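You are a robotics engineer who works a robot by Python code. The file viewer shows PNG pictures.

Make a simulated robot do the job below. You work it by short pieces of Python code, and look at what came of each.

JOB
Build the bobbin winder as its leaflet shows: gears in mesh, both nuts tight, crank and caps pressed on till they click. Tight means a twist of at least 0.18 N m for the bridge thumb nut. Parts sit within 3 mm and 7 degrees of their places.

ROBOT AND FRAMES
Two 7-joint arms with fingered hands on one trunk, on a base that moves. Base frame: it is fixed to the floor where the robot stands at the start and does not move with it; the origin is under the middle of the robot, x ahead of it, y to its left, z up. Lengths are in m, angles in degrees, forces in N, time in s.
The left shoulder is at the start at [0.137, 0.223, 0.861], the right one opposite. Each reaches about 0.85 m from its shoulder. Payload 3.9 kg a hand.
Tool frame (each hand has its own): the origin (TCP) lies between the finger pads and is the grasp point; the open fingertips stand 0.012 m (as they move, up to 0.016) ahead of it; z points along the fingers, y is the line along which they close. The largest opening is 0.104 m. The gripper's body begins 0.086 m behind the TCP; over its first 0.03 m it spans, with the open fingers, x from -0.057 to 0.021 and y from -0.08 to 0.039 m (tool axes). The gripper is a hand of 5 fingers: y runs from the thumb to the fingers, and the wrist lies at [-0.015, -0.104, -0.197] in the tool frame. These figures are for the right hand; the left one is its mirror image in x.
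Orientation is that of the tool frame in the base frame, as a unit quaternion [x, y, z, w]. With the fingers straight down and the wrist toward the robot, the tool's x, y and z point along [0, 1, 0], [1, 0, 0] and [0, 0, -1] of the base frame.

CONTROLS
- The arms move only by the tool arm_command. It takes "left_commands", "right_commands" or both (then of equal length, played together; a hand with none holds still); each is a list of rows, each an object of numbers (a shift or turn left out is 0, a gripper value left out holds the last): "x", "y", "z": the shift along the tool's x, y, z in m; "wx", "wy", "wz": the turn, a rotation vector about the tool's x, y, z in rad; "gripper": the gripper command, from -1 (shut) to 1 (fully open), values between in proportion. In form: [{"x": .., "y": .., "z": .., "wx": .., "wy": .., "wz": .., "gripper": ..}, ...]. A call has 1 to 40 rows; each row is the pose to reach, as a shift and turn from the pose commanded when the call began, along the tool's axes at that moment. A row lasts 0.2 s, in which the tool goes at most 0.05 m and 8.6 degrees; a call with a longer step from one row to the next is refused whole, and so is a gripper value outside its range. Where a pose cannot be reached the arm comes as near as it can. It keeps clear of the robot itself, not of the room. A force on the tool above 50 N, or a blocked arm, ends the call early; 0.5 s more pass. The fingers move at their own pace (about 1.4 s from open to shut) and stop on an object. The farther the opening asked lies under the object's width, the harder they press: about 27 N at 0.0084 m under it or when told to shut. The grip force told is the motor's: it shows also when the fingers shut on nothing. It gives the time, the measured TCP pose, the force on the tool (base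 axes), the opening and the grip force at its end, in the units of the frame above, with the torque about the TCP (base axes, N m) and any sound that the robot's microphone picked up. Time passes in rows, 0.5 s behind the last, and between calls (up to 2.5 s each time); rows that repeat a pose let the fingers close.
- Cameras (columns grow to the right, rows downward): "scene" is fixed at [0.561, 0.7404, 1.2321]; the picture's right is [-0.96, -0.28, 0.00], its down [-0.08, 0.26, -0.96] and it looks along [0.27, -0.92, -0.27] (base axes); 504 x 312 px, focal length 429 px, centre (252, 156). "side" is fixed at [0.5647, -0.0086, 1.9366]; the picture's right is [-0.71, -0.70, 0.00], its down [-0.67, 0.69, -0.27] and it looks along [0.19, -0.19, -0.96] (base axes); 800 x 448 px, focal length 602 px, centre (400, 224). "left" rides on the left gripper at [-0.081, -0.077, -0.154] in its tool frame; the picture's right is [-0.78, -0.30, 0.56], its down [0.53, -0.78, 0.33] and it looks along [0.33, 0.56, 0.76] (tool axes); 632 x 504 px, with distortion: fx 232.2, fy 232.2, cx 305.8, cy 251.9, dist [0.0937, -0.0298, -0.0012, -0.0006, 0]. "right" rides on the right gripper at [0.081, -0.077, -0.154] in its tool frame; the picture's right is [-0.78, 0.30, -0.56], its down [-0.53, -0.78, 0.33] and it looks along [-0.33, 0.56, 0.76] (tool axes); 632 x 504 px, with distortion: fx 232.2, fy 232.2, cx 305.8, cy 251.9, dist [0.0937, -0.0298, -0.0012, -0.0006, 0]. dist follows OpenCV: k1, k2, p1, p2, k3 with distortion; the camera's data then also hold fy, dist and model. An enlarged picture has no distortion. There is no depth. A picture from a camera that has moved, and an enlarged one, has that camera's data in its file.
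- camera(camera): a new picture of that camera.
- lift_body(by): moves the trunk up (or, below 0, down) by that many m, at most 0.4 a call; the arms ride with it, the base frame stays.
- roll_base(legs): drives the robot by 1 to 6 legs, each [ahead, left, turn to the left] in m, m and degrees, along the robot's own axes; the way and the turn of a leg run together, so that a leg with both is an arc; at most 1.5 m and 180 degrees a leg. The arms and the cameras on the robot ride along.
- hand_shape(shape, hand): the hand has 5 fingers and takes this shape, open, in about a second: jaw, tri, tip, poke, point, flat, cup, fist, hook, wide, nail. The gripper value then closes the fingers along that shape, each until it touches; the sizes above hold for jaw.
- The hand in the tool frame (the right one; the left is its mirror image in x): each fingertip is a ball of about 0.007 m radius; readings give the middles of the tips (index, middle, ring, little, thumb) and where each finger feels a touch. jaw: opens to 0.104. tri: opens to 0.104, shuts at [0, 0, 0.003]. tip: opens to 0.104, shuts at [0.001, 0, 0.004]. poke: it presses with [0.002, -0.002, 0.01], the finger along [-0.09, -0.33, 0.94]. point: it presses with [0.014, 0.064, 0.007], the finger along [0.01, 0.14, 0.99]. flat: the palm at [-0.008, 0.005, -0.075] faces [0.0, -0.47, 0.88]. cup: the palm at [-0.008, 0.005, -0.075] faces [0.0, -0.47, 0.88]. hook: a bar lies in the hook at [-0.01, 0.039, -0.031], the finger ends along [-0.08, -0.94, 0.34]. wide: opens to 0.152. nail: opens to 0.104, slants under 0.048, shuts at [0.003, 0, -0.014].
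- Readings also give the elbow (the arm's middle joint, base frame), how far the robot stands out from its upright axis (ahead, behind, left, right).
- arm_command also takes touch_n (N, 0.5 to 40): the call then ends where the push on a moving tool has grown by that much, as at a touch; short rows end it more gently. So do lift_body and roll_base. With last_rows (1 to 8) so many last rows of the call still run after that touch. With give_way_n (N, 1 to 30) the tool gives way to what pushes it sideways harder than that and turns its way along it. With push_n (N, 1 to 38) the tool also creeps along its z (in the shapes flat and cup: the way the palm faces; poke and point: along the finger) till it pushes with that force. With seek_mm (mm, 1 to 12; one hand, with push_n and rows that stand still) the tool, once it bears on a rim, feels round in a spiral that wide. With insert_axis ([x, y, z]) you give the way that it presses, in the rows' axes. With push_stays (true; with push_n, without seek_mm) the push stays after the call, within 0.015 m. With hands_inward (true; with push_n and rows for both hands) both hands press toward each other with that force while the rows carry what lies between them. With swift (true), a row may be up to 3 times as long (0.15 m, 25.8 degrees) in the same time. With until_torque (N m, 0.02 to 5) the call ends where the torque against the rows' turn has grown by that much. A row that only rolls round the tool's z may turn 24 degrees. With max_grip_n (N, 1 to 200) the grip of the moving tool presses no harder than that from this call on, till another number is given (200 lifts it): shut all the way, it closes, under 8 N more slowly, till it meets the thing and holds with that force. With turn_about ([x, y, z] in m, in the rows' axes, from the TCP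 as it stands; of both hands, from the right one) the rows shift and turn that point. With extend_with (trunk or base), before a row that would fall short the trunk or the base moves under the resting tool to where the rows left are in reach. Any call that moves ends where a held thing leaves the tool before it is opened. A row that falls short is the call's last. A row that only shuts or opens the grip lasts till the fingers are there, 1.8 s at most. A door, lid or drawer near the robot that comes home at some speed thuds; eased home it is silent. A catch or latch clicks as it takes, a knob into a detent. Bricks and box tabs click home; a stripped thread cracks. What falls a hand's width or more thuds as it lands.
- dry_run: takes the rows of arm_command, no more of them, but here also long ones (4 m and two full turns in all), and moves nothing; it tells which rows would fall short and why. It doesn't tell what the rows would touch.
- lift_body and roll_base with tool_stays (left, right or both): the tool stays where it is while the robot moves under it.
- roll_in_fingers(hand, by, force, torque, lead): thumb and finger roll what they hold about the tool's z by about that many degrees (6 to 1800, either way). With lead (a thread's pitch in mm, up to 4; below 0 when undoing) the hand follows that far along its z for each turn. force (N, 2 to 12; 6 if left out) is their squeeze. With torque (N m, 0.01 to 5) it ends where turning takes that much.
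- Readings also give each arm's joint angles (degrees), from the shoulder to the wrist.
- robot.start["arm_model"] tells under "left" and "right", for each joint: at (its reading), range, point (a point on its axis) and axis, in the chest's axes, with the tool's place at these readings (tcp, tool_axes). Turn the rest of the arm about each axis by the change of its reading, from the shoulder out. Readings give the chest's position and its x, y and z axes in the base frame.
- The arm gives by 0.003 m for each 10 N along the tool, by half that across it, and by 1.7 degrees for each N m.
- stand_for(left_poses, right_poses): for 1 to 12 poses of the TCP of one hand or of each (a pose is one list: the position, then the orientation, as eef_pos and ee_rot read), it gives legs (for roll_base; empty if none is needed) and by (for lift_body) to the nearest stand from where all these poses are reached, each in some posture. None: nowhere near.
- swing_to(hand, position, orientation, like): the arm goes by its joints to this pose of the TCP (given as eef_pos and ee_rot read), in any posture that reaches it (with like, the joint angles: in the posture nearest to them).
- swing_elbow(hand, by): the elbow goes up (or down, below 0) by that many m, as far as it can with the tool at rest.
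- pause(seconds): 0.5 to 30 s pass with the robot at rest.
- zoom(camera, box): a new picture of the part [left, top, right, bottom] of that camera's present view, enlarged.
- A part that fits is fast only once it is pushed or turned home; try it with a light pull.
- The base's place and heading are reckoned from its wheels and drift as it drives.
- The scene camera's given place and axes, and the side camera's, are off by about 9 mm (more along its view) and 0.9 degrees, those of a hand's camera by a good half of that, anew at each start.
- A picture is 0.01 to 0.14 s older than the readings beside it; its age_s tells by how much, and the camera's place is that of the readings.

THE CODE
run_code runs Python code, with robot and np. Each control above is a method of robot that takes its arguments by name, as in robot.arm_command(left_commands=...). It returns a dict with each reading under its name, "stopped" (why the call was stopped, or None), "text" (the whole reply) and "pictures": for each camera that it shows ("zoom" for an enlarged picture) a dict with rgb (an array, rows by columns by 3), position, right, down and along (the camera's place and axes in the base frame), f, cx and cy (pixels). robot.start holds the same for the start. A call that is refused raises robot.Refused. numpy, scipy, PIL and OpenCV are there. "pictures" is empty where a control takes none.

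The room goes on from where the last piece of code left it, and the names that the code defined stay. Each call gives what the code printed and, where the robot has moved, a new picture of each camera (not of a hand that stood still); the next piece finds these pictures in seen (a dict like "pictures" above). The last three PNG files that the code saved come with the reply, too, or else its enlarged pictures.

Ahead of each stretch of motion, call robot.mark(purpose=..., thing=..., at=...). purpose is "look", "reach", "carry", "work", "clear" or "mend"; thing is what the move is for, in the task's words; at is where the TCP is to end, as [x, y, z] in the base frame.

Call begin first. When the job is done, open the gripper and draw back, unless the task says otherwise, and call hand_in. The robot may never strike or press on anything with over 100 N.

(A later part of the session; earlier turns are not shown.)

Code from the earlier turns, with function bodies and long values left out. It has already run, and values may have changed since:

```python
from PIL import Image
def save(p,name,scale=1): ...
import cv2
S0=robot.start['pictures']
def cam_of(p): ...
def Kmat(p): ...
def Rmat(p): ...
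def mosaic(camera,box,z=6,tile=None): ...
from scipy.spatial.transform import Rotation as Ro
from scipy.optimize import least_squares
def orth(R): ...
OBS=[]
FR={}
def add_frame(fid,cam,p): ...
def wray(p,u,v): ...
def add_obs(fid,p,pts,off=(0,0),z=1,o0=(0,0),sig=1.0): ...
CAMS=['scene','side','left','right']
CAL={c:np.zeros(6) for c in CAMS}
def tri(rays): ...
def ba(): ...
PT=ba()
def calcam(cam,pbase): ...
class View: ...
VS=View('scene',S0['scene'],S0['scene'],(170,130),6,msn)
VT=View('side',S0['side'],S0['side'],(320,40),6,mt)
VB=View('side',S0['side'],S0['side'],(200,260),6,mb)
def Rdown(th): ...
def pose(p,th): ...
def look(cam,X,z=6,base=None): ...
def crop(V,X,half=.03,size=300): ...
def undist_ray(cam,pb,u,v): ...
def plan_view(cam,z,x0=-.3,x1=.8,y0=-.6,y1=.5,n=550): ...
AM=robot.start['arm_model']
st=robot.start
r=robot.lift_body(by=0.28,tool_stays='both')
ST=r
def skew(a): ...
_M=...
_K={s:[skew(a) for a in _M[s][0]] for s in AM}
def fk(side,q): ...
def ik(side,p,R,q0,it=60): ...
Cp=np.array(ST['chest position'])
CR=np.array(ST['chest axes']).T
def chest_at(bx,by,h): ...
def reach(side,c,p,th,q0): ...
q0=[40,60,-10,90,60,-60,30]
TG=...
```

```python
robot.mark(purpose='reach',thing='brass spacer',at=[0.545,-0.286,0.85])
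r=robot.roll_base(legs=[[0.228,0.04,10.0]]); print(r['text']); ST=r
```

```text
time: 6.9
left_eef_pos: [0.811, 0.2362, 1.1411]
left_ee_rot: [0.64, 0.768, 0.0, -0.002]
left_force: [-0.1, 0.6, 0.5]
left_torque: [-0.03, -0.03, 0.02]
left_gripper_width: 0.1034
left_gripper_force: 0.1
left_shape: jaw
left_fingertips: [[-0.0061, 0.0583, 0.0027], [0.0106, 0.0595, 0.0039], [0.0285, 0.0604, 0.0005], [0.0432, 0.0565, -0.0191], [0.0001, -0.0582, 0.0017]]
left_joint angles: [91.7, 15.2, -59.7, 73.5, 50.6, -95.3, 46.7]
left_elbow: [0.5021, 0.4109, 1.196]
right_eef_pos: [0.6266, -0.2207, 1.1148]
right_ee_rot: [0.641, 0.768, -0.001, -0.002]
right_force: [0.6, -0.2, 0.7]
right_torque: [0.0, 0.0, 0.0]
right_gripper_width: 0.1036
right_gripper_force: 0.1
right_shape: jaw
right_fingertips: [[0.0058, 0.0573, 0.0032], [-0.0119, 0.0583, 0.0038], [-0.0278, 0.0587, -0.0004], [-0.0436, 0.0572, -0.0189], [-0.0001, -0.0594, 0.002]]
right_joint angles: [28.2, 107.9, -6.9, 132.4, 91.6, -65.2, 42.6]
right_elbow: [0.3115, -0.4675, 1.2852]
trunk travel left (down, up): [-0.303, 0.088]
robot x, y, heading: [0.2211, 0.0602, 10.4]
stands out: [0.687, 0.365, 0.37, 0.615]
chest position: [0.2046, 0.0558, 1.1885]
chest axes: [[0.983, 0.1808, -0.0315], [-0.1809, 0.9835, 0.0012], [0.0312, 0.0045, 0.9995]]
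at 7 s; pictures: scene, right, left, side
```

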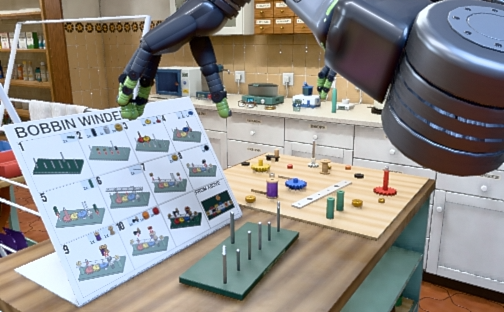

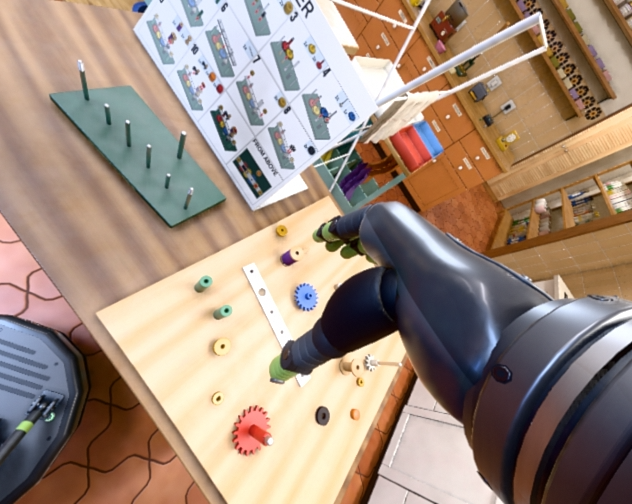

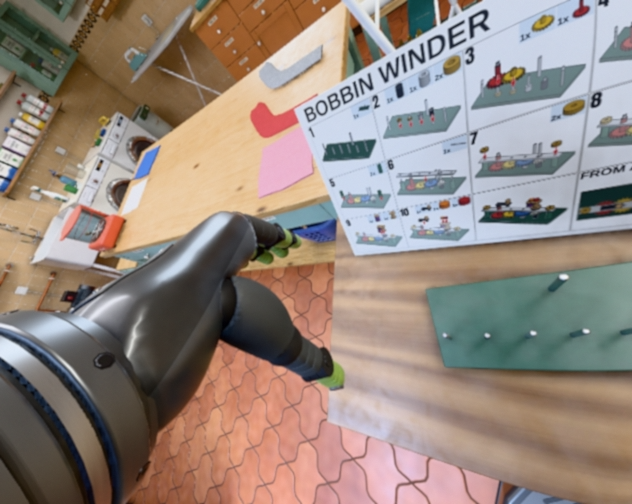

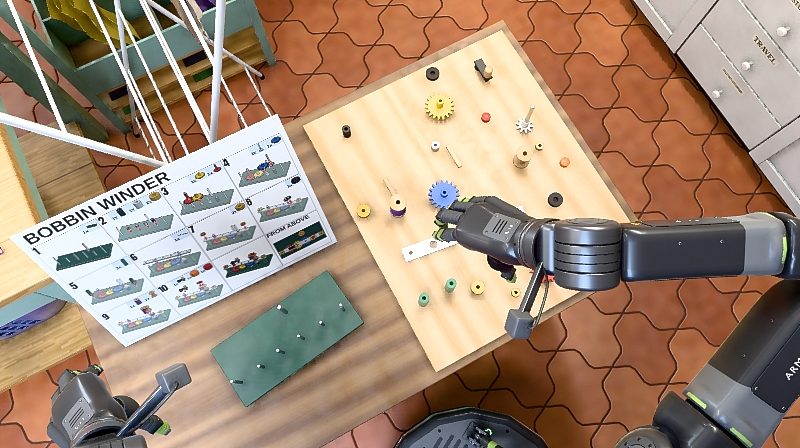

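```python
from scipy import ndimage as ndi
def circ3(X,r,n=48,R=None):
    a=np.linspace(0,2*np.pi,n,endpoint=False); c=np.c_[np.cos(a),np.sin(a),0*a]*r
    if R is not None: c=c@R.T
    return np.asarray(X)+c
def grads(V):
    if not hasattr(V,'g'):
        im=np.sqrt(V.img.astype(np.float32)/255); im=cv2.GaussianBlur(im,(0,0),1.0)
        V.g=(cv2.Sobel(im,cv2.CV_32F,1,0)/8,cv2.Sobel(im,cv2.CV_32F,0,1)/8)
    return V.g
def samp(a,P): 
    return cv2.remap(a,P[...,0].astype(np.float32),P[...,1].astype(np.float32),cv2.INTER_LINEAR,borderValue=0)
def fitshift(V,pts,nrm,rng,c0=(0,0)):
    gx,gy=grads(V); best=np.array(c0,float)
    for rr,stp in ((rng,1.0),(1.2,.2)):
        a=np.arange(-rr,rr+1e-6,stp); S=np.stack(np.meshgrid(a,a),-1).reshape(-1,2)+best
        P=S[:,None]+pts[None]; g=np.linalg.norm(samp(gx,P)*nrm[None,:,0:1]+samp(gy,P)*nrm[None,:,1:2],axis=-1)
        sc=np.sqrt(g+1e-3).mean(1); best=S[sc.argmax()]
    return best,sc.max()
def contour(V,X,circles,R=None):
    pts=[];nr=[]
    for r,dz in circles:
        ax=np.array([0,0,1.]) if R is None else R[:,2]
        c=V.proj(circ3(np.asarray(X)+dz*ax,r,48,R)); t=np.roll(c,-1,0)-np.roll(c,1,0); n=np.c_[t[:,1],-t[:,0]]; pts.append(c); nr.append(n/np.linalg.norm(n,axis=1,keepdims=True))
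    return np.vstack(pts),np.vstack(nr)
def fitcirc(V,X,circles,rng_mm=4,c0=(0,0)):
    pts,nr=contour(V,X,circles); s,sc=fitshift(V,pts,nr,min(45,rng_mm/V.mm(X)),c0); return V.proj(X)+s,pts+s,sc
HR=.0035
FEAT=dict(blk=[(HR,0),(.008,0)],silv=[(HR,0),(.008,0)],brA=[(HR,0),(.008,0)],brB=[(HR,0),(.008,0)],washA=[(.0045,0),(.014,0)],washB=[(.0045,0),(.014,0)],yel=[(HR,0),(.007,0)],blue=[(HR,0),(.007,0)],bob=[(.0045,0),(.016,0)],spool=[(.0045,0),(.016,0)],nutA=[(HR,0),(.0125,0)],nutB=[(HR,0),(.0125,0)],slA=[(HR,0),(.009,0)],slB=[(HR,0),(.009,0)],b0=[(HR,0)],b2=[(HR,0)],b3=[(HR,0)],b5=[(HR,0)],b1=[(.0077,0)],b4=[(.0077,0)],red=[(.003,0)],wht=[(.0027,0)],P6=[(.003,0)],**{f'P{i}':[(.002,0)] for i in range(6)})
def tile(V,X,pts=None,label='',half=.014,size=150,uv=None):
    c=V.proj(X) if uv is None else uv; s=size/(2*half*1000/V.mm(X))
    M=np.array([[s,0,size/2-s*c[0]],[0,s,size/2-s*c[1]]]); im=cv2.warpAffine(V.img,M,(size,size),flags=cv2.INTER_CUBIC)
    if pts is not None:
        for p in pts@M[:,:2].T+M[:,2]: cv2.circle(im,(int(round(p[0])),int(round(p[1]))),0,(255,0,255),-1)
    cv2.putText(im,label,(2,12),0,.42,(0,0,255),1); return im
def sheet(ims,name='d.png',n=8):
    ims=list(ims)
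    while len(ims)%n and len(ims)>n: ims.append(ims[0]*0)
    Image.fromarray(np.vstack([np.hstack(ims[i:i+n]) for i in range(0,len(ims),n)])).save(name)
def survey(cam,names,rng=4,z=6):
    pb=robot.camera(camera=cam)['pictures'][cam]; out={}; ims=[]
    for n in names:
        V=look(cam,PT[n],z,pb); uv,pts,sc=fitcirc(V,PT[n],FEAT[n],rng); out[n]=(V,uv)
        ims.append(tile(V,PT[n],pts[::2],f'{cam[0]} {n} {sc:.2f}',uv=uv))
    return pb,out,ims
svR=survey('right',['P0','P1','P2','P3','P4','P5','P6','slA','slB','nutA','nutB','brB','washB','blue','spool','b0','b1','b2','red','brA'],8)
svL=survey('left',['P0','P1','P2','P3','P4','P6'],8)
for sv in (svR,svL): print({n:np.round((uv-V.proj(PT[n]))*V.mm(PT[n]),1).tolist() for n,(V,uv) in sv[1].items()})
sheet(svR[2]+svL[2],n=9)
```

```text
{'P0': [-0.1, -0.4], 'P1': [-0.2, -0.7], 'P2': [-0.1, -1.0], 'P3': [-0.3, -1.4], 'P4': [-0.1, -1.7], 'P5': [-0.2, -2.3], 'P6': [-0.8, -1.1], 'slA': [0.3, -3.2], 'slB': [0.3, -4.1], 'nutA': [-1.1, -3.7], 'nutB': [0.8, -4.7], 'brB': [1.1, -5.4], 'washB': [0.1, -6.6], 'blue': [-0.3, -4.7], 'spool': [-1.0, -3.9], 'b0': [-0.2, -3.7], 'b1': [-0.2, -4.0], 'b2': [-0.0, -4.4], 'red': [1.4, -6.2], 'brA': [-0.7, -6.5]}
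{'P0': [-4.8, -0.8], 'P1': [-5.3, -0.9], 'P2': [-5.6, -1.2], 'P3': [-6.3, -1.2], 'P4': [-7.9, -7.9], 'P6': [-6.3, -0.7]}
at 7 s; pictures: d.png
```

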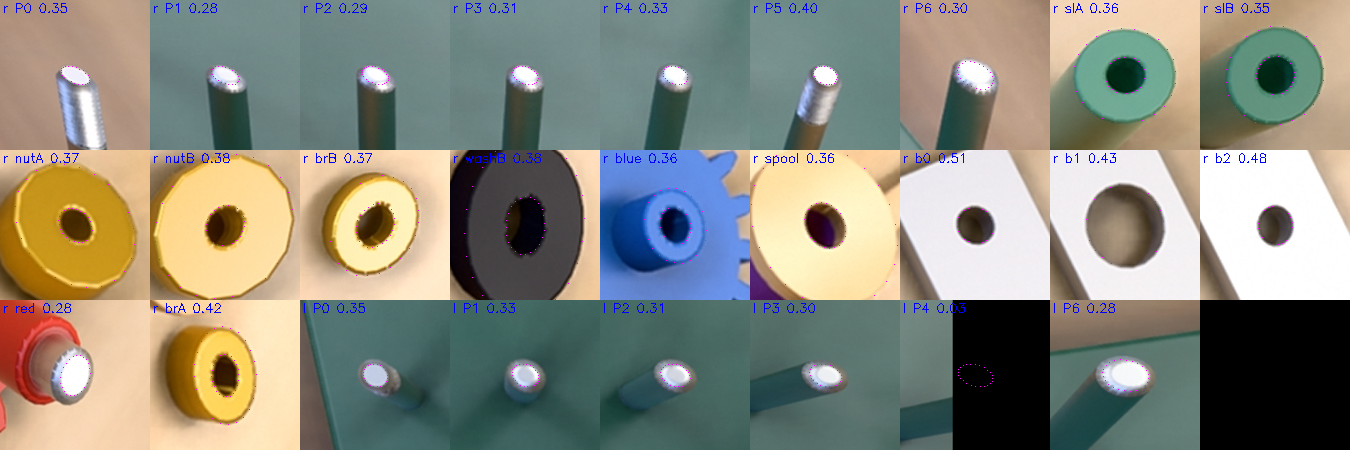

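```python
from scipy.sparse import lil_matrix
def add_sv(fid,cam,sv,skip=(),sig=.7):
    pb,out=sv[0],sv[1]; add_frame(fid,cam,pb); R=FR[fid][1]
    for n,(V,uv) in out.items():
        if n in skip: continue
        d=wray(V.p,V.off[0]+(uv[0]+.5)/V.z,V.off[1]+(uv[1]+.5)/V.z); OBS.append((cam,fid,n,R@d,sig/V.f))
# refit fixed cameras on the start mosaics
OBS[:]=[o for o in OBS if not(o[1] in('side0','scene0') and o[2] in FEAT) and not(o[1]=='right0' and o[2]=='blue')]
o1={};o2={}
for n in FEAT:
    V=VB if n[0]=='P' else VT; o1[n]=(V,fitcirc(V,PT[n],FEAT[n],1.5)[0])
    if n not in('blk','brA'): o2[n]=(VS,fitcirc(VS,PT[n],FEAT[n],1.0)[0])
add_sv('side0','side',(S0['side'],o1)); add_sv('scene0','scene',(S0['scene'],o2))
add_sv('right1','right',svR); add_sv('left1','left',svL,skip=['P4'])
EPOCH={'left0':0,'right0':0,'side0':0,'scene0':0}; DR={}; FN={}
LEVEL=[('P0','P5'),('P1','P4'),('P2','P3'),('b0','b5'),('b1','b4'),('b2','b3'),('b0','b3'),('nutA','nutB'),('slA','slB'),('washA','washB'),('brA','brB'),('rcap','ocap')]
DIST=[('P0','P5',.216),('b0','b5',.216)]
ZOBS=[]; TOBS=[]
def ba(sp=.0004,sr=.08,verbose=True):
    cnt={}
    for o in OBS: cnt.setdefault(o[2],set()).add(o[1])
    names=sorted(n for n in cnt if len(cnt[n])>1); ob=[o for o in OBS if o[2] in names]
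    fids=sorted({o[1] for o in ob}); hf=[f for f in fids if FR[f][0] in('left','right')]
    eps=sorted({EPOCH[f] for f in fids if f in EPOCH})
    ni=np.array([names.index(o[2]) for o in ob]); fi=np.array([fids.index(o[1]) for o in ob]); Dd=np.array([o[3] for o in ob]); Sg=np.array([o[4] for o in ob])
    a=24; b=a+3*len(eps); c=b+6*len(hf)
    def res(x):
        X=x[c:].reshape(-1,3); Rs=[];Os=[]
        for f in fids:
            cam,R,t=FR[f]; C=x[6*CAMS.index(cam):][:6]
            if f in hf: C=C+x[b+6*hf.index(f):][:6]
            o=t+R.T@C[:3]; R=Ro.from_rotvec(C[3:]).as_matrix().T@R
            if f in EPOCH:
                e=x[a+3*eps.index(EPOCH[f]):][:3]; Z=Ro.from_rotvec([0,0,e[2]]).as_matrix(); o=Z@o+[e[0],e[1],0]; R=R@Z.T
            Rs.append(R);Os.append(o)
        Rs=np.array(Rs);Os=np.array(Os); q=np.einsum('nij,nj->ni',Rs[fi],X[ni]-Os[fi]); q/=np.linalg.norm(q,axis=1,keepdims=True)
        r=[((q-Dd)/Sg[:,None]).ravel()]
        for i,cm in enumerate(CAMS):
            k=1 if i<2 else .55; r+=[x[6*i:6*i+3]/(.006*k),x[6*i+3:6*i+6]/(np.radians(.55)*k)]
        r.append(x[a:b]/.02); n_=x[b:c].reshape(-1,6); r+=[n_[:,:3].ravel()/sp,n_[:,3:].ravel()/np.radians(sr)]
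        g=lambda n:X[names.index(n)]
        r.append([(g(p)[2]-g(q_)[2])/.0001 for p,q_ in LEVEL if p in names and q_ in names])
        r.append([(np.linalg.norm(g(p)-g(q_))-d)/.0002 for p,q_,d in DIST])
        r.append([(g(p)[k]-v)/s for p,k,v,s in ZOBS])
        return np.concatenate(r)
    x0=np.r_[np.concatenate([CAL[k] for k in CAMS]),np.concatenate([DR.get(e,np.zeros(3)) for e in eps]),np.concatenate([FN.get(f,np.zeros(6)) for f in hf]),np.array([PT[n] for n in names]).ravel()]
    s=least_squares(res,x0,x_scale=1e-3,max_nfev=8); s=least_squares(res,s.x,loss='soft_l1',f_scale=2,x_scale=1e-3,max_nfev=15); x=s.x
    e=np.linalg.norm(res(x)[:3*len(ob)].reshape(-1,3),axis=1)
    for i,k in enumerate(CAMS): CAL[k]=x[6*i:6*i+6]
    for i,k in enumerate(eps): DR[k]=x[a+3*i:a+3*i+3]
    for i,k in enumerate(hf): FN[k]=x[b+6*i:b+6*i+6]
    PT.update(zip(names,x[c:].reshape(-1,3)))
    cov=np.linalg.inv(s.jac.T@s.jac); sd=np.sqrt(np.diag(cov))
    if verbose:
        print('rms',np.sqrt((e**2).mean()).round(2),[(ob[i][1],ob[i][2],float(e[i].round(1))) for i in np.argsort(-e)[:5]])
        for i,k in enumerate(CAMS): print(k,(CAL[k][:3]*1000).round(1),np.degrees(CAL[k][3:]).round(2),'sd',(sd[6*i:6*i+3]*1000).round(1))
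        print('drift',DR,'P2 sd',(sd[c+3*names.index('P2'):][:3]*1000).round(2))
        print('frame noise rms',(np.sqrt(np.mean([FN[k]**2 for k in hf],0))*[1e3,1e3,1e3,57.3,57.3,57.3]).round(2))
    for V in (VS,VT,VB): V.upd()
def calcam(cam,pbase):
    R=orth(Rmat(pbase)); t=np.array(pbase['position'],float)
    D=Ro.from_rotvec(CAL[cam][3:]).as_matrix(); o=t+R.T@CAL[cam][:3]
    if cam in('side','scene') and 0 in DR:
        e=DR[0]; Z=Ro.from_rotvec([0,0,e[2]]).as_matrix(); o=Z@o+[e[0],e[1],0]; D=R@Z@R.T@D
    return R,t,D,o
ba()
print({n:PT[n].round(4).tolist() for n in PT})
print(robot.camera(camera='side')['pictures']['side']['position'])
```

```text
rms 0.59 [('scene0', 'P6', 4.6), ('right0', 'nutA', 1.4), ('left0', 'P0', 1.4), ('left0', 'P6', 1.3), ('right0', 'P6', 1.1)]
scene [-2.2  4.6  2.1] [ 0.41 -0.37  0.3 ] sd [3.2 2.4 2.6]
side [-3.1 -2.5  1. ] [0.48 0.08 0.1 ] sd [3.  3.  2.3]
left [ 0.6 -1.6 -2.8] [ 0.11  0.1  -0.22] sd [2.2 2.3 2.3]
right [-2.7  0.2 -1.1] [-0.17 -0.6  -0.08] sd [2.4 2.2 2.3]
drift {0: array([ 0.0023, -0.0009,  0.0053])} P2 sd [2.35 2.3  2.25]
frame noise rms [0.08 0.07 0.08 0.03 0.02 0.02]
{'P0': [0.7845, 0.1699, 0.9156], 'P1': [0.777, 0.1256, 0.8883], 'P2': [0.7698, 0.0842, 0.9043], 'P3': [0.7629, 0.0428, 0.9043], 'P4': [0.7558, 0.0014, 0.8883], 'P5': [0.7482, -0.043, 0.9156], 'P6': [0.82, 0.0331, 0.9134], 'b0': [0.7367, -0.2037, 0.8503], 'b1': [0.7177, -0.2445, 0.8503], 'b2': [0.7, -0.2826, 0.8503], 'b3': [0.6823, -0.3207, 0.8503], 'b4': [0.6646, -0.3588, 0.8503], 'b5': [0.6456, -0.3996, 0.8503], 'blk': [0.9936, -0.2872, 0.8728], 'blue': [0.7698, -0.3269, 0.8726], 'bob': [0.7135, -0.4872, 0.8824], 'brB': [0.5489, -0.2852, 0.8518], 'nutA': [0.8562, -0.1982, 0.8572], 'nutB': [0.6048, -0.2427, 0.8572], 'ocap': [0.6508, -0.5408, 0.856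], 'rcap': [0.8233, -0.504, 0.856], 'red': [0.5417, -0.3587, 0.9135], 'silv': [0.8509, -0.3887, 0.8609], 'slA': [0.6573, -0.1548, 0.8902], 'slB': [0.6412, -0.2073, 0.8902], 'spool': [0.8138, -0.248, 0.8905], 'washA': [0.9661, -0.5013, 0.8523], 'washB': [0.6137, -0.4717, 0.8523], 'wht': [0.7582, -0.5466, 0.9272], 'yel': [0.903, -0.4547, 0.8815], 'crank': [0.9045, -0.5798, 0.8615], 'knob': [0.8752, -0.5709, 0.885], 'brA': [0.7078, -0.5342, 0.8518]}
[ 0.5647 -0.0086  1.9366]
at 7 s; pictures: none, as the robot has not moved
```

```python
from scipy.spatial.transform import Slerp
def cur(side): return np.array(ST[side+'_eef_pos'],float),Ro.from_quat(ST[side+'_ee_rot']).as_matrix()
def gval(w): return float(np.clip(2*w/.104-1,-1,1))
def path(p0,R0,wps,v=.04,acc=.012,blend=.04,wmax=7.5,n=None,vend=None):
    # wps: list of (pos,R or None); rounded corners, eased speed; returns list of (p,R)
    P=[np.array(p0,float)]+[np.array(w[0],float) for w in wps]; Rs=[R0]
    for w in wps: Rs.append(Rs[-1] if w[1] is None else w[1])
    sl=Slerp(np.arange(len(P)),Ro.from_matrix(np.array(Rs))); pts=[P[0]]; us=[0.]
    for i in range(1,len(P)-1):
        la,lb=np.linalg.norm(P[i]-P[i-1])+1e-9,np.linalg.norm(P[i+1]-P[i])+1e-9; d=min(blend,la*.5,lb*.5)
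        A=P[i]+(P[i-1]-P[i])*d/la; B=P[i]+(P[i+1]-P[i])*d/lb
        for t in np.linspace(0,1,12): pts.append((1-t)**2*A+2*t*(1-t)*P[i]+t*t*B); us.append((1-t)**2*(i-d/la)+2*t*(1-t)*i+t*t*(i+d/lb))
    pts.append(P[-1]); us.append(len(P)-1.)
    k=np.linspace(0,len(pts)-1,(len(pts)-1)*20+1); pts=np.array(pts)
    pts=np.stack([np.interp(k,np.arange(len(pts)),pts[:,j]) for j in range(3)],1); us=np.clip(np.interp(k,np.arange(len(us)),us),0,len(P)-1)
    RR=sl(us); ds=np.maximum(np.linalg.norm(np.diff(pts,axis=0),axis=1),np.degrees((RR[1:]*RR[:-1].inv()).magnitude())*v/wmax)+1e-9
    s=np.r_[0,np.cumsum(ds)]; L=s[-1]
    vp=min(v,np.sqrt(L*acc)); T=L/vp+vp/acc; N=max(1,int(np.ceil(T))) if n is None else n
    tt=np.arange(1,N+1)/N*T; ta=vp/acc
    ss=np.where(tt<ta,.5*acc*tt**2,np.where(tt<T-ta,vp*(tt-ta/2),L-.5*acc*(T-tt)**2))
    return [(np.array([np.interp(x,s,pts[:,j]) for j in range(3)]),sl(float(np.interp(x,s,us))).as_matrix()) for x in ss]
def rows_of(side,poses,grip=None,gfrom=0):
    p0,R0=cur(side); rows=[]
    for i,(p,R) in enumerate(poses):
        d=R0.T@(p-p0); w=Ro.from_matrix(R0.T@R).as_rotvec()
        row=dict(x=float(d[0]),y=float(d[1]),z=float(d[2]),wx=float(w[0]),wy=float(w[1]),wz=float(w[2]))
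        if grip is not None and i>=gfrom: row['gripper']=gval(grip)
        rows.append(row)
    return rows
def show(r,side='right'):
    p,R=cur(side); yaw=np.degrees(np.arctan2(R[1,1],R[0,1]))
    print(f"t={r['time']} {side} p={p} yaw={yaw:.1f} tilt={np.degrees(R[:2,2]).round(2)} F={r[side+'_force']} T={r[side+'_torque']} w={r[side+'_gripper_width']} g={r[side+'_gripper_force']} stop={r['stopped']}")
    known=('time:','left_eef','left_ee_','left_force:','left_torque:','left_grip','left_shape','left_fingertips','left_joint','left_elbow','right_eef','right_ee_','right_force:','right_torque:','right_grip','right_shape','right_fingertips','right_joint','right_elbow','trunk travel','robot x','stands out','chest ')
    for l in r['text'].split('\n'):
        if not l.startswith(known): print('   |',l)
def arm(side,rows,**kw):
    global ST
    ST=robot.arm_command(**{side+'_commands':rows},**kw); show(ST,side); return ST
def go(side,wps,grip=None,gfrom=0,v=.04,acc=.012,blend=.04,hold=0,**kw):
    ps=path(*cur(side),wps,v,acc,blend); ps+=[ps[-1]]*hold
    return arm(side,rows_of(side,ps,grip,gfrom),**kw)
def info(side='right'): print('tips',ST[side+'_fingertips'],'\nq',ST[side+'_joint angles'],'elbow',ST[side+'_elbow'],'chest',ST['chest position'])
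print(ST['right_ee_rot'],ST['right_eef_pos'])
robot.mark(purpose='reach',thing='brass spacer',at=[0.549,-0.285,0.857])
ST=robot.hand_shape(shape='tri',hand='right'); show(ST); info()
pr=path(*cur('right'),[([.552,-.283,.95],Rdown(-10)),([.549,-.285,.89],None)])
pl=path(*cur('left'),[([.62,.28,1.02],Rdown(-25)),([.57,.27,.91],Rdown(-30))],blend=.06)
N=max(len(pr),len(pl)); pr+=[pr[-1]]*(N-len(pr)); pl+=[pl[-1]]*(N-len(pl))
RR_,RL_=rows_of('right',pr,.034),rows_of('left',pl)
print(robot.dry_run(right_commands=RR_,left_commands=RL_)['text'])
```

```text
[0.641, 0.768, -0.001, -0.002] [0.6266, -0.2207, 1.1148]
t=7.8 right p=[ 0.626  -0.2224  1.1148] yaw=10.3 tilt=[-0.18  0.15] F=[0.8, 0.8, 0.4] T=[-0.03, -0.01, 0.02] w=0.102 g=0.1 stop=None
tips [[0.009, 0.0579, 0.0026], [-0.0097, 0.0588, 0.0041], [-0.0245, -0.0076, -0.0501], [-0.0373, -0.0087, -0.0559], [-0.0001, -0.0594, 0.002]] 
q [28.3, 107.9, -7.0, 132.4, 91.6, -65.2, 42.6] elbow [0.3115, -0.4675, 1.2852] chest [0.2032, 0.0552, 1.1887]
right hand would fall short: row 5, 6, 7, 8, 9, 10, 11, 12, 13 (row 5: joint 4 at its end (1 is at the shoulder); short by 0.021 m and 2.0 degrees; the last pose is in reach with the trunk moved by 0.05 m; with extend_with the robot looks for a place from which the rows are in reach)
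left fingertips at the last pose, as now bent (base frame): [[0.616, 0.237, 0.908], [0.625, 0.252, 0.907], [0.635, 0.266, 0.911], [0.64, 0.28, 0.93], [0.518, 0.301, 0.91]]
right fingertips at the last pose, as now bent (base frame): [[0.607, -0.285, 0.888], [0.605, -0.303, 0.887], [0.537, -0.307, 0.942], [0.533, -0.319, 0.947], [0.491, -0.274, 0.889]]
at 8 s; pictures: scene, side
```

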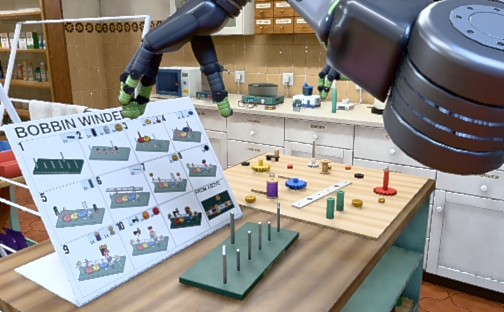

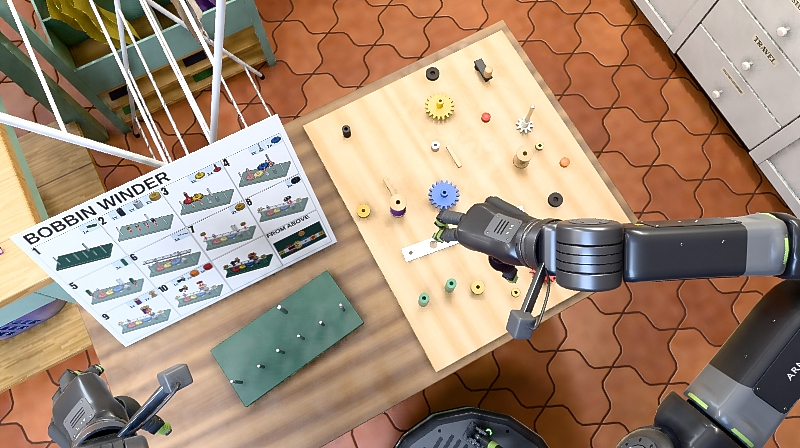

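```python
def dry(**kw):
    t=robot.dry_run(**kw)['text']; ok='fall short' not in t or 'no row' in t.lower(); print('DRY:',t.split('\n')[0][:400]); return t
pr=path(*cur('right'),[([.585,-.27,.96],Rdown(18)),([.549,-.285,.91],None),([.549,-.285,.885],None)],blend=.03)
pl=path(*cur('left'),[([.62,.28,1.02],Rdown(-25)),([.57,.27,.91],Rdown(-30))],blend=.06)
N=max(len(pr),len(pl)); pr+=[pr[-1]]*(N-len(pr)); pl+=[pl[-1]]*(N-len(pl))
RR_,RL_=rows_of('right',pr,.034),rows_of('left',pl)
t=dry(right_commands=RR_,left_commands=RL_)
if 'would fall short' not in t:
    ST=robot.arm_command(right_commands=RR_,left_commands=RL_); show(ST); show(ST,'left'); info(); info('left')
```

```text
DRY: every row is in reach
t=11.5 right p=[ 0.5497 -0.2828  0.8863] yaw=18.1 tilt=[-0.16 -0.03] F=[-0.4, 0.7, -0.4] T=[-0.01, 0.0, 0.01] w=0.0337 g=0.1 stop=None
   | left joints allow a turn about the tool's z of: [210.0, -60.0]
   | right joints allow a turn about the tool's z of: [20.0, -10.0]
t=11.5 left p=[0.5705 0.269  0.9109] yaw=-29.8 tilt=[-0.02  0.26] F=[0.2, -0.5, -1.2] T=[0.01, -0.03, 0.03] w=0.1034 g=0.1 stop=None
   | left joints allow a turn about the tool's z of: [210.0, -60.0]
   | right joints allow a turn about the tool's z of: [20.0, -10.0]
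tips [[0.0088, 0.0238, 0.004], [-0.0085, 0.0235, 0.0036], [-0.0247, -0.0069, -0.054], [-0.0356, -0.0079, -0.0621], [0.0, -0.0251, 0.0029]] 
q [47.5, 113.2, -84.2, 137.3, 38.2, -23.6, 51.6] elbow [0.2588, -0.4724, 1.2688] chest [0.2012, 0.0567, 1.1884]
tips [[-0.0061, 0.0583, 0.0027], [0.0106, 0.0595, 0.0039], [0.0285, 0.0604, 0.0005], [0.0432, 0.0565, -0.0191], [0.0001, -0.0582, 0.0017]] 
q [48.9, 56.1, -57.6, 130.3, 53.2, -67.3, 27.3] elbow [0.3017, 0.5692, 1.0632] chest [0.2012, 0.0567, 1.1884]
at 12 s; pictures: scene, right, left, side
```

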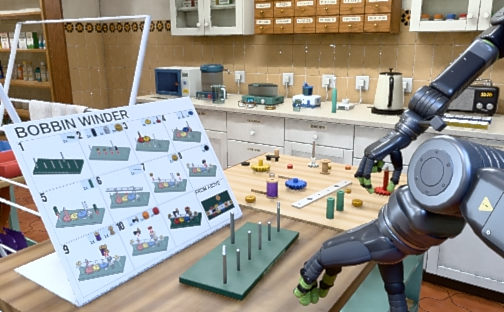

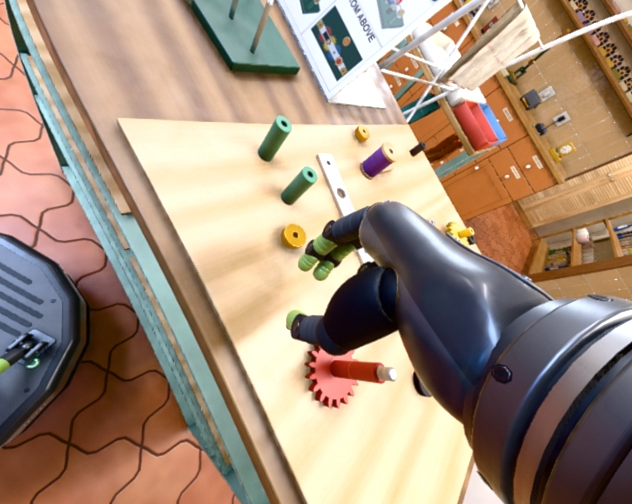

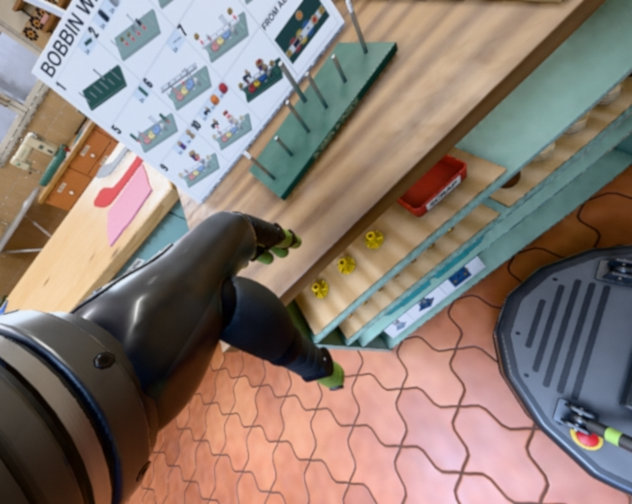

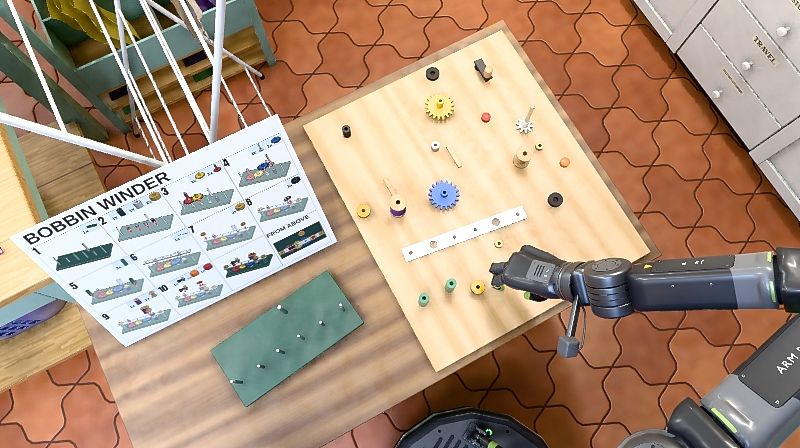

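```python
Va=look('side',[.6,-.32,.85],4); Vb=look('scene',[.6,-.30,.86],4)
a=Va.img; b=cv2.resize(Vb.img,(724,448),interpolation=cv2.INTER_CUBIC)
Image.fromarray(np.hstack([a,b])).save('d.png')
print(ST['text'])
```

```text
time: 11.5
left_eef_pos: [0.5705, 0.269, 0.9109]
left_ee_rot: [0.865, 0.501, 0.001, -0.002]
left_force: [0.2, -0.5, -1.2]
left_torque: [0.01, -0.03, 0.03]
left_gripper_width: 0.1034
left_gripper_force: 0.1
left_shape: jaw
left_fingertips: [[-0.0061, 0.0583, 0.0027], [0.0106, 0.0595, 0.0039], [0.0285, 0.0604, 0.0005], [0.0432, 0.0565, -0.0191], [0.0001, -0.0582, 0.0017]]
left_joint angles: [48.9, 56.1, -57.6, 130.3, 53.2, -67.3, 27.3]
left_elbow: [0.3017, 0.5692, 1.0632]
right_eef_pos: [0.5497, -0.2828, 0.8863]
right_ee_rot: [0.587, 0.809, -0.001, -0.001]
right_force: [-0.4, 0.7, -0.4]
right_torque: [-0.01, 0.0, 0.01]
right_gripper_width: 0.0337
right_gripper_force: 0.1
right_shape: tri
right_fingertips: [[0.0088, 0.0238, 0.004], [-0.0085, 0.0235, 0.0036], [-0.0247, -0.0069, -0.054], [-0.0356, -0.0079, -0.0621], [0.0, -0.0251, 0.0029]]
right_joint angles: [47.5, 113.2, -84.2, 137.3, 38.2, -23.6, 51.6]
right_elbow: [0.2588, -0.4724, 1.2688]
left joints allow a turn about the tool's z of: [210.0, -60.0]
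right joints allow a turn about the tool's z of: [20.0, -10.0]
trunk travel left (down, up): [-0.303, 0.088]
robot x, y, heading: [0.221, 0.0602, 10.4]
stands out: [0.462, 0.367, 0.557, 0.598]
chest position: [0.2012, 0.0567, 1.1884]
chest axes: [[0.9831, 0.1806, -0.0296], [-0.1807, 0.9835, 0.0007], [0.0292, 0.0046, 0.9996]]
at 12 s; pictures: d.png
```

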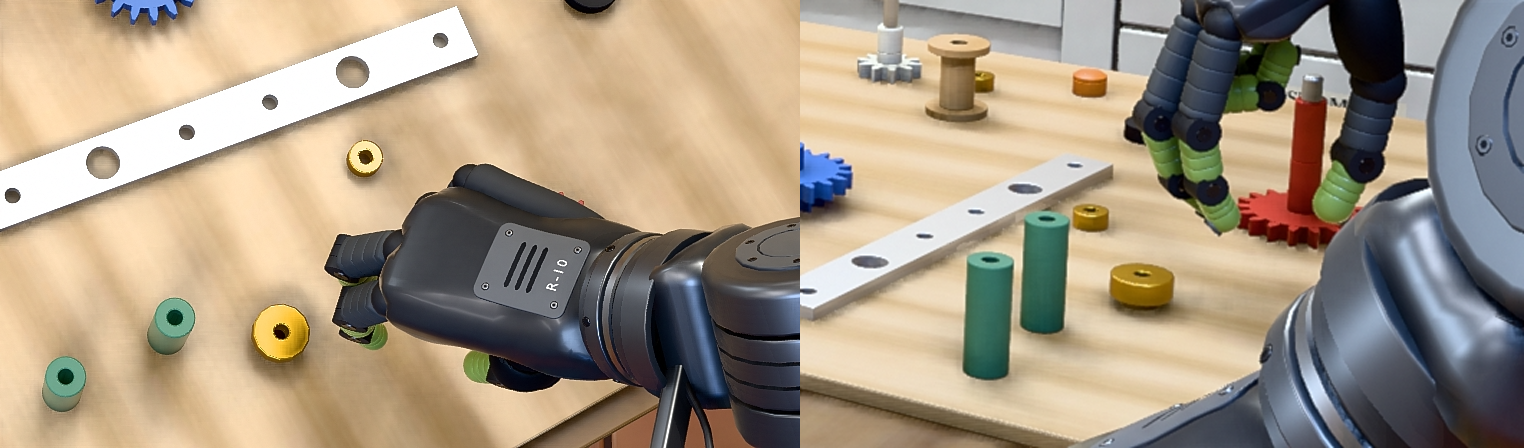

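```python
OBS[:]=[(c,f,'brB0' if n=='brB' else n,d,s) for c,f,n,d,s in OBS if not(f=='scene0' and n=='P6')]
PT['brB0']=PT['brB'].copy(); LEVEL[:]=[('brA','brB0') if l==('brA','brB') else l for l in LEVEL]
PT['brB']=Va.onz(365,156,.8518); print(PT['brB'])
svS=survey('side',['brB','nutB','slA','slB','b0','b5','washB','brA','blue','yel','silv','blk','nutA','spool','bob','washA','P0','P5'],3)
svR=survey('right',['P5','slA','slB','nutA','nutB','spool','b0','b1','red'],4)
svL=survey('left',['P0','P1','P2','P3','P4','P6'],4)
for sv in (svS,svR,svL): print({n:np.round((uv-V.proj(PT[n]))*V.mm(PT[n]),1).tolist() for n,(V,uv) in sv[1].items()})
sheet(svS[2][:3]+svR[2]+svL[2],n=9)
```

```text
[ 0.6328 -0.3322  0.8518]
{'brB': [0.3, 0.1], 'nutB': [0.3, 0.1], 'slA': [-0.0, -0.0], 'slB': [-0.0, -0.0], 'b0': [0.0, -0.0], 'b5': [-0.0, -0.0], 'washB': [0.0, -0.0], 'brA': [-0.0, 0.1], 'blue': [0.1, -0.0], 'yel': [0.0, -0.0], 'silv': [-0.1, -0.1], 'blk': [-0.0, -0.1], 'nutA': [-0.1, 0.1], 'spool': [0.0, 0.0], 'bob': [-0.0, 0.1], 'washA': [0.0, -0.0], 'P0': [0.1, 0.0], 'P5': [0.1, 0.0]}
{'P5': [-4.2, -4.2], 'slA': [-1.1, 0.1], 'slB': [-1.0, 0.6], 'nutA': [-0.2, 0.3], 'nutB': [-1.0, 1.2], 'spool': [-0.1, 0.4], 'b0': [-0.7, 0.6], 'b1': [-0.6, 0.7], 'red': [0.3, 2.0]}
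{'P0': [3.9, -2.3], 'P1': [0.5, 1.4], 'P2': [-0.4, 0.1], 'P3': [-3.5, 2.9], 'P4': [-0.1, 0.4], 'P6': [-1.4, -0.6]}
at 12 s; pictures: d.png
```

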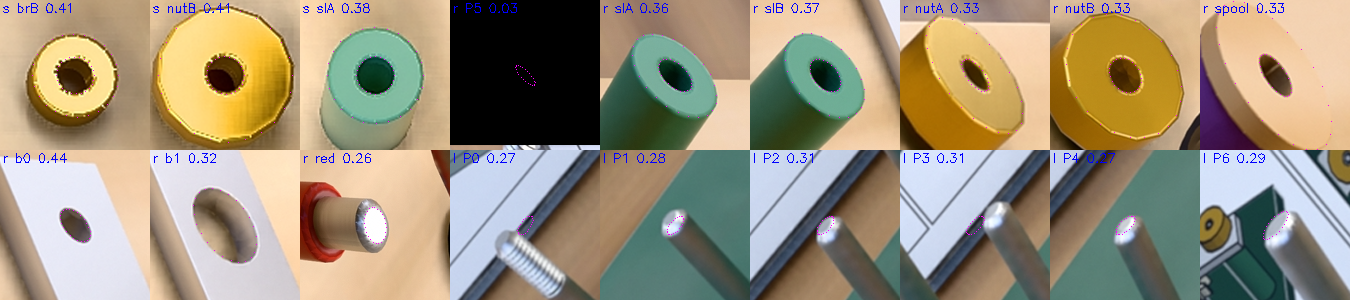

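```python
add_sv('right2','right',svR,skip=['P5'])
ba(.0008,.15)
def loc(n,z=None,cam='side',rng=4):
    V=look(cam,PT[n]); uv,pts,sc=fitcirc(V,PT[n],FEAT[n],rng); X=V.onz(*uv,PT[n][2] if z is None else z); return X,sc,V,pts
X,sc,_,_=loc('brB'); PT['brB']=X; print(X,sc)
robot.mark(purpose='reach',thing='brass spacer',at=[float(X[0]),float(X[1]),0.857])
go('right',[([X[0]-.015,X[1]+.008,.89],Rdown(35)),([X[0],X[1],.875],None)],grip=.028,blend=.02); info()
```

```text
rms 0.4 [('scene0', 'red', 1.4), ('right0', 'nutA', 1.4), ('left0', 'P0', 1.2), ('left0', 'silv', 1.1), ('right0', 'red', 0.9)]
scene [-2.1  4.7  3.1] [ 0.42 -0.32  0.25] sd [3.2 2.4 2.6]
side [-3.1 -4.1  1.1] [0.39 0.14 0.12] sd [3.  2.9 2.3]
left [ 0.9 -1.5 -3.3] [ 0.08  0.15 -0.15] sd [2.2 2.3 2.4]
right [-2.1  0.9 -0.9] [-0.18 -0.64 -0.02] sd [2.3 2.2 2.3]
drift {0: array([ 0.0017, -0.0006,  0.0047])} P2 sd [2.35 2.32 2.26]
frame noise rms [0.2  0.21 0.56 0.04 0.05 0.04]
[ 0.6308 -0.333   0.8518] 0.40764309831367035
t=14.4 right p=[ 0.6294 -0.3328  0.8751] yaw=34.8 tilt=[0.41 0.04] F=[0.0, 0.0, -0.8] T=[0.01, 0.05, 0.0] w=0.0273 g=0.1 stop=None
   | right joints allow a turn about the tool's z of: [10.0, -360.0]
tips [[0.0089, 0.0215, 0.0047], [-0.0088, 0.0216, 0.0042], [-0.0247, -0.0069, -0.054], [-0.0367, -0.0081, -0.0618], [-0.0001, -0.0222, 0.0024]] 
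q [-24.2, 126.7, -36.0, 112.4, 66.5, 19.8, 30.8] elbow [0.4245, -0.405, 1.3466] chest [0.2017, 0.0562, 1.188]
at 14 s; pictures: scene, right, side, 174_zoom.png
```

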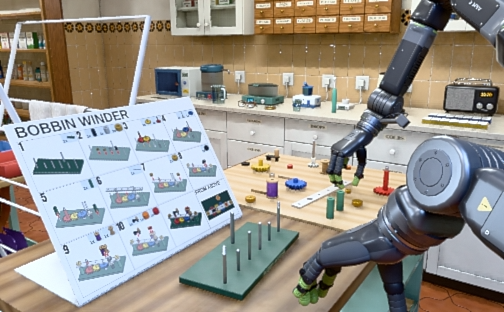

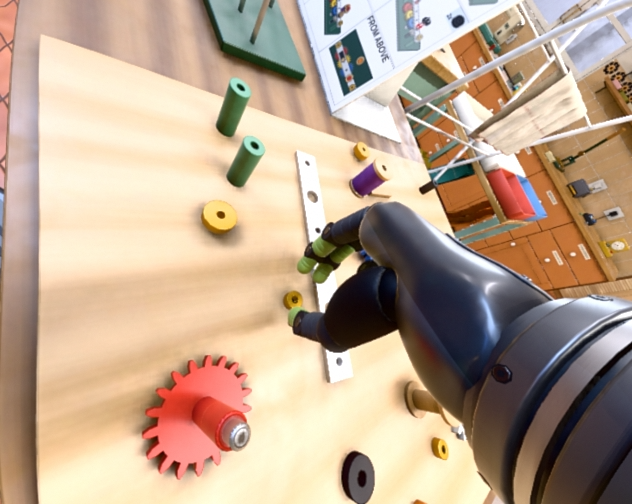

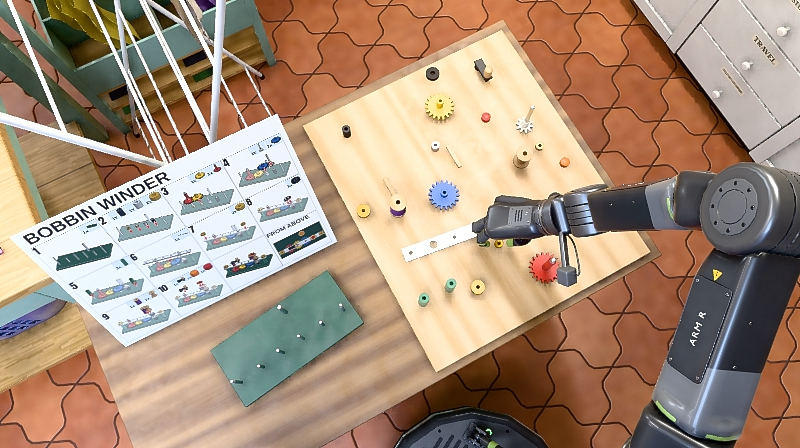

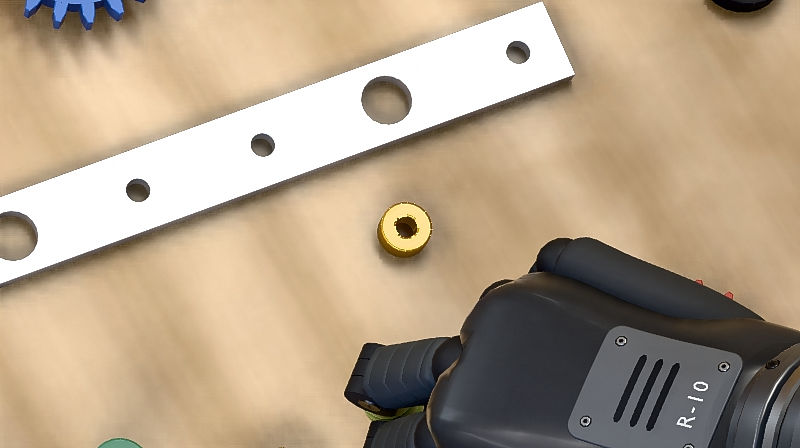

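```python
svR=survey('right',['brB','slA','slB','nutA','nutB','spool','b0','b1','b5','red','washB','brA'],3.5)
svS=survey('side',['brB'],2)
print({n:np.round((uv-V.proj(PT[n]))*V.mm(PT[n]),1).tolist() for n,(V,uv) in svR[1].items()})
def tipsW(side='right'):
    p,R=cur(side); return p+np.array(ST[side+'_fingertips'])@R.T
def ballview(cam,X,half=.035,size=450,extra=()):
    V=look(cam,X,6 if cam!='right' else 5); im,M=crop(V,X,half,size); s=M[0,0]
    for T in tipsW()[[0,1,4]]:
        c=M@np.r_[V.proj(T),1]; cv2.circle(im,(int(c[0]),int(c[1])),int(7/V.mm(T)*s),(255,0,255),1,cv2.LINE_AA)
    for C in extra:
        c=V.proj(C)@M[:,:2].T+M[:,2]; cv2.polylines(im,[np.round(c).astype(np.int32)],True,(0,255,255),1,cv2.LINE_AA)
    return im
X=cur('right')[0]-[0,0,.008]
a=np.hstack([ballview('right',X),ballview('scene',X)]); b=np.vstack([np.hstack(svR[2][:6]),np.hstack(svR[2][6:12])])
Image.fromarray(np.vstack([a,b])).save('d.png')
```

```text
{'brB': [-2.0, -0.6], 'slA': [-2.2, -1.5], 'slB': [-2.2, -1.0], 'nutA': [-1.7, -1.3], 'nutB': [-2.6, -0.6], 'spool': [-1.6, -0.9], 'b0': [-2.0, -1.0], 'b1': [-2.0, -0.8], 'b5': [-2.2, -0.0], 'red': [-3.0, 1.1], 'washB': [-2.1, 0.5], 'brA': [-1.9, 0.4]}
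at 14 s; pictures: d.png
```

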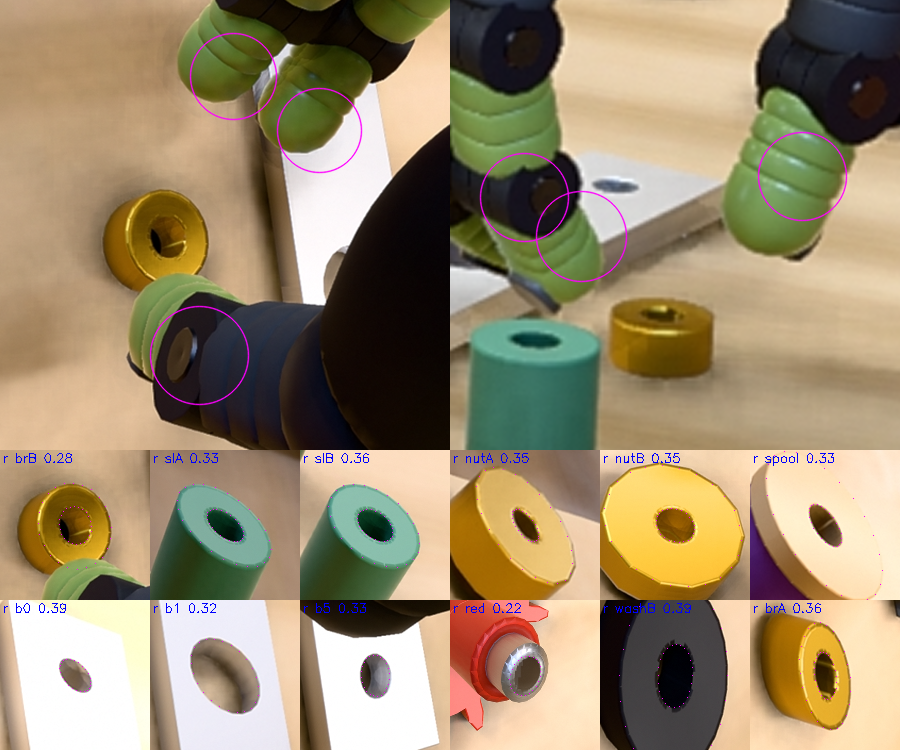

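```python
add_sv('right3','right',svR,skip=['red']); add_sv('side1','side',svS); EPOCH['side1']=0
ba(.001,.2)
for f in FN: print(f,(FN[f]*[1e3,1e3,1e3,57.3,57.3,57.3]).round(2))
# nominal camera-in-tool from the start data
def cam_in_tool(side,pb,st):
    p=np.array(st[side+'_eef_pos']); R=Ro.from_quat(st[side+'_ee_rot']).as_matrix()
    return R.T@(np.array(pb['position'])-p), orth(Rmat(pb))@R
cs=[cam_in_tool('right',S0['right'],robot.start),cam_in_tool('right',svR[0],ST)]
for c in cs: print(c[0]); print(c[1])
print(PT['brB'],PT['b3'],PT['P1'])
Image.fromarray(np.zeros((8,8,3),np.uint8)).save('d.png')
```

```text
rms 0.4 [('scene0', 'red', 1.4), ('right0', 'nutA', 1.4), ('left0', 'P0', 1.3), ('left0', 'silv', 1.1), ('right0', 'red', 0.9)]
scene [-1.2  4.5  3.5] [ 0.41 -0.29  0.24] sd [3.3 2.4 2.4]
side [-2.3 -4.5  1. ] [0.35 0.17 0.13] sd [2.8 2.7 2.3]
left [ 1.7 -1.1 -4. ] [ 0.06  0.18 -0.1 ] sd [2.2 2.2 2.3]
right [-1.7  2.4 -1.3] [-0.22 -0.62 -0.  ] sd [2.1 2.  2.2]
drift {0: array([ 0.0015, -0.0005,  0.0041])} P2 sd [2.1  2.04 2.29]
frame noise rms [0.43 0.12 0.56 0.05 0.07 0.06]
left0 [-0.2  -0.11 -0.22  0.03 -0.02 -0.05]
left1 [ 0.35  0.01 -0.09 -0.    0.1   0.  ]
right0 [-0.18  0.16 -0.04 -0.02 -0.03 -0.08]
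right1 [-0.43  0.19 -1.16 -0.05 -0.09  0.03]
right2 [-0.3  -0.11  0.4   0.07 -0.1   0.09]
right3 [ 0.8  -0.03  0.55 -0.09  0.03 -0.05]
[ 0.0831 -0.0753 -0.1546]
[[-0.7752  0.2973 -0.5573]
 [-0.535  -0.7781  0.329 ]
 [-0.3358  0.5533  0.7623]]
[ 0.0816 -0.0756 -0.1541]
[[-0.7765  0.2981 -0.5552]
 [-0.5364 -0.775   0.3341]
 [-0.3307  0.5572  0.7617]]
[ 0.629  -0.3337  0.8524] [ 0.6788 -0.3225  0.8502] [0.7745 0.1237 0.8882]
at 14 s; pictures: d.png
```

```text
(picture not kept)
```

```python
def bv(cam,X,half=.035,size=560,extra=(),fn=None,balls=True):
    V=look(cam,X,6 if cam!='right' else 5)
    if fn is not None: applyfn(V,fn)
    im,M=crop(V,X,half,size); s=M[0,0]
    if balls:
      for T in tipsW()[[0,1,4]]:
        c=M@np.r_[V.proj(T),1]; cv2.circle(im,(int(c[0]),int(c[1])),int(7/V.mm(T)*s),(255,0,255),1,cv2.LINE_AA)
    for C in extra:
        c=V.proj(C)@M[:,:2].T+M[:,2]; cv2.polylines(im,[np.round(c).astype(np.int32)],True,(0,255,255),1,cv2.LINE_AA)
    return im,V,M
def applyfn(V,fn):
    R=orth(Rmat(V.pb)); C=CAL[V.cam]+fn; V.o=np.array(V.pb['position'])+R.T@C[:3]; V.R=orth(Rmat(V.p))@R.T@Ro.from_rotvec(C[3:]).as_matrix().T@R
def cray(V,M,u,v):
    q=np.linalg.solve(M[:,:2],np.array([u,v])-M[:,2]); return V.o,V.ray(*q)
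X=cur('right')[0]-[0,0,.008]
A=bv('right',X,extra=[circ3(PT['brB'],.008)],fn=FN['right3']); B=bv('scene',X,extra=[circ3(PT['brB'],.008)])
Image.fromarray(np.hstack([A[0],B[0]])).save('d.png')
```

```text
at 14 s; pictures: d.png
```

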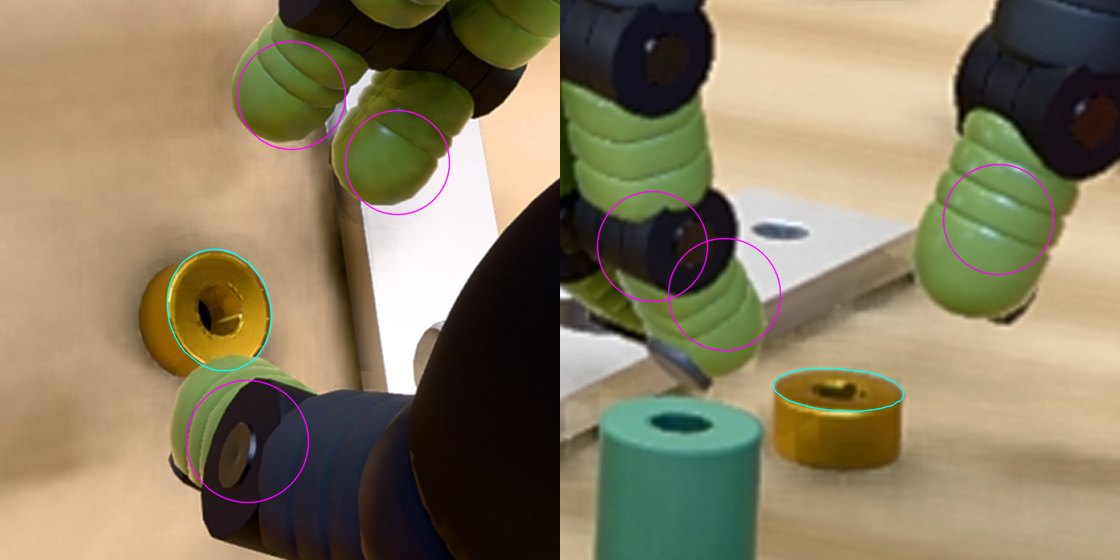

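```python
p,R=cur('right')
for n,a,b in [('index',(283,95),(153,327)),('thumb',(232,415),(418,255))]:
    ra,rb=cray(A[1],A[2],*a),cray(B[1],B[2],*b); X=tri([ra,rb]); print(n,X,R.T@(X-p),'miss',np.linalg.norm(np.cross(X-ra[0],ra[1])))
o,d=cray(A[1],A[2],385,155); X=o+d*(X[2]-.001-o[2])/d[2]; print('middle',R.T@(X-p))
print('spacer in tool',R.T@(PT['brB']-p))
```

```text
index [ 0.6434 -0.3126  0.8666] [0.0086 0.023  0.0086] miss 0.00039060991785441995
thumb [ 0.6133 -0.3428  0.8687] [ 0.001  -0.0189  0.0063] miss 3.120034224365031e-05
middle [-0.0085  0.0237  0.0076]
spacer in tool [-0.0004 -0.001   0.0227]
at 14 s; pictures: none, as the robot has not moved
```

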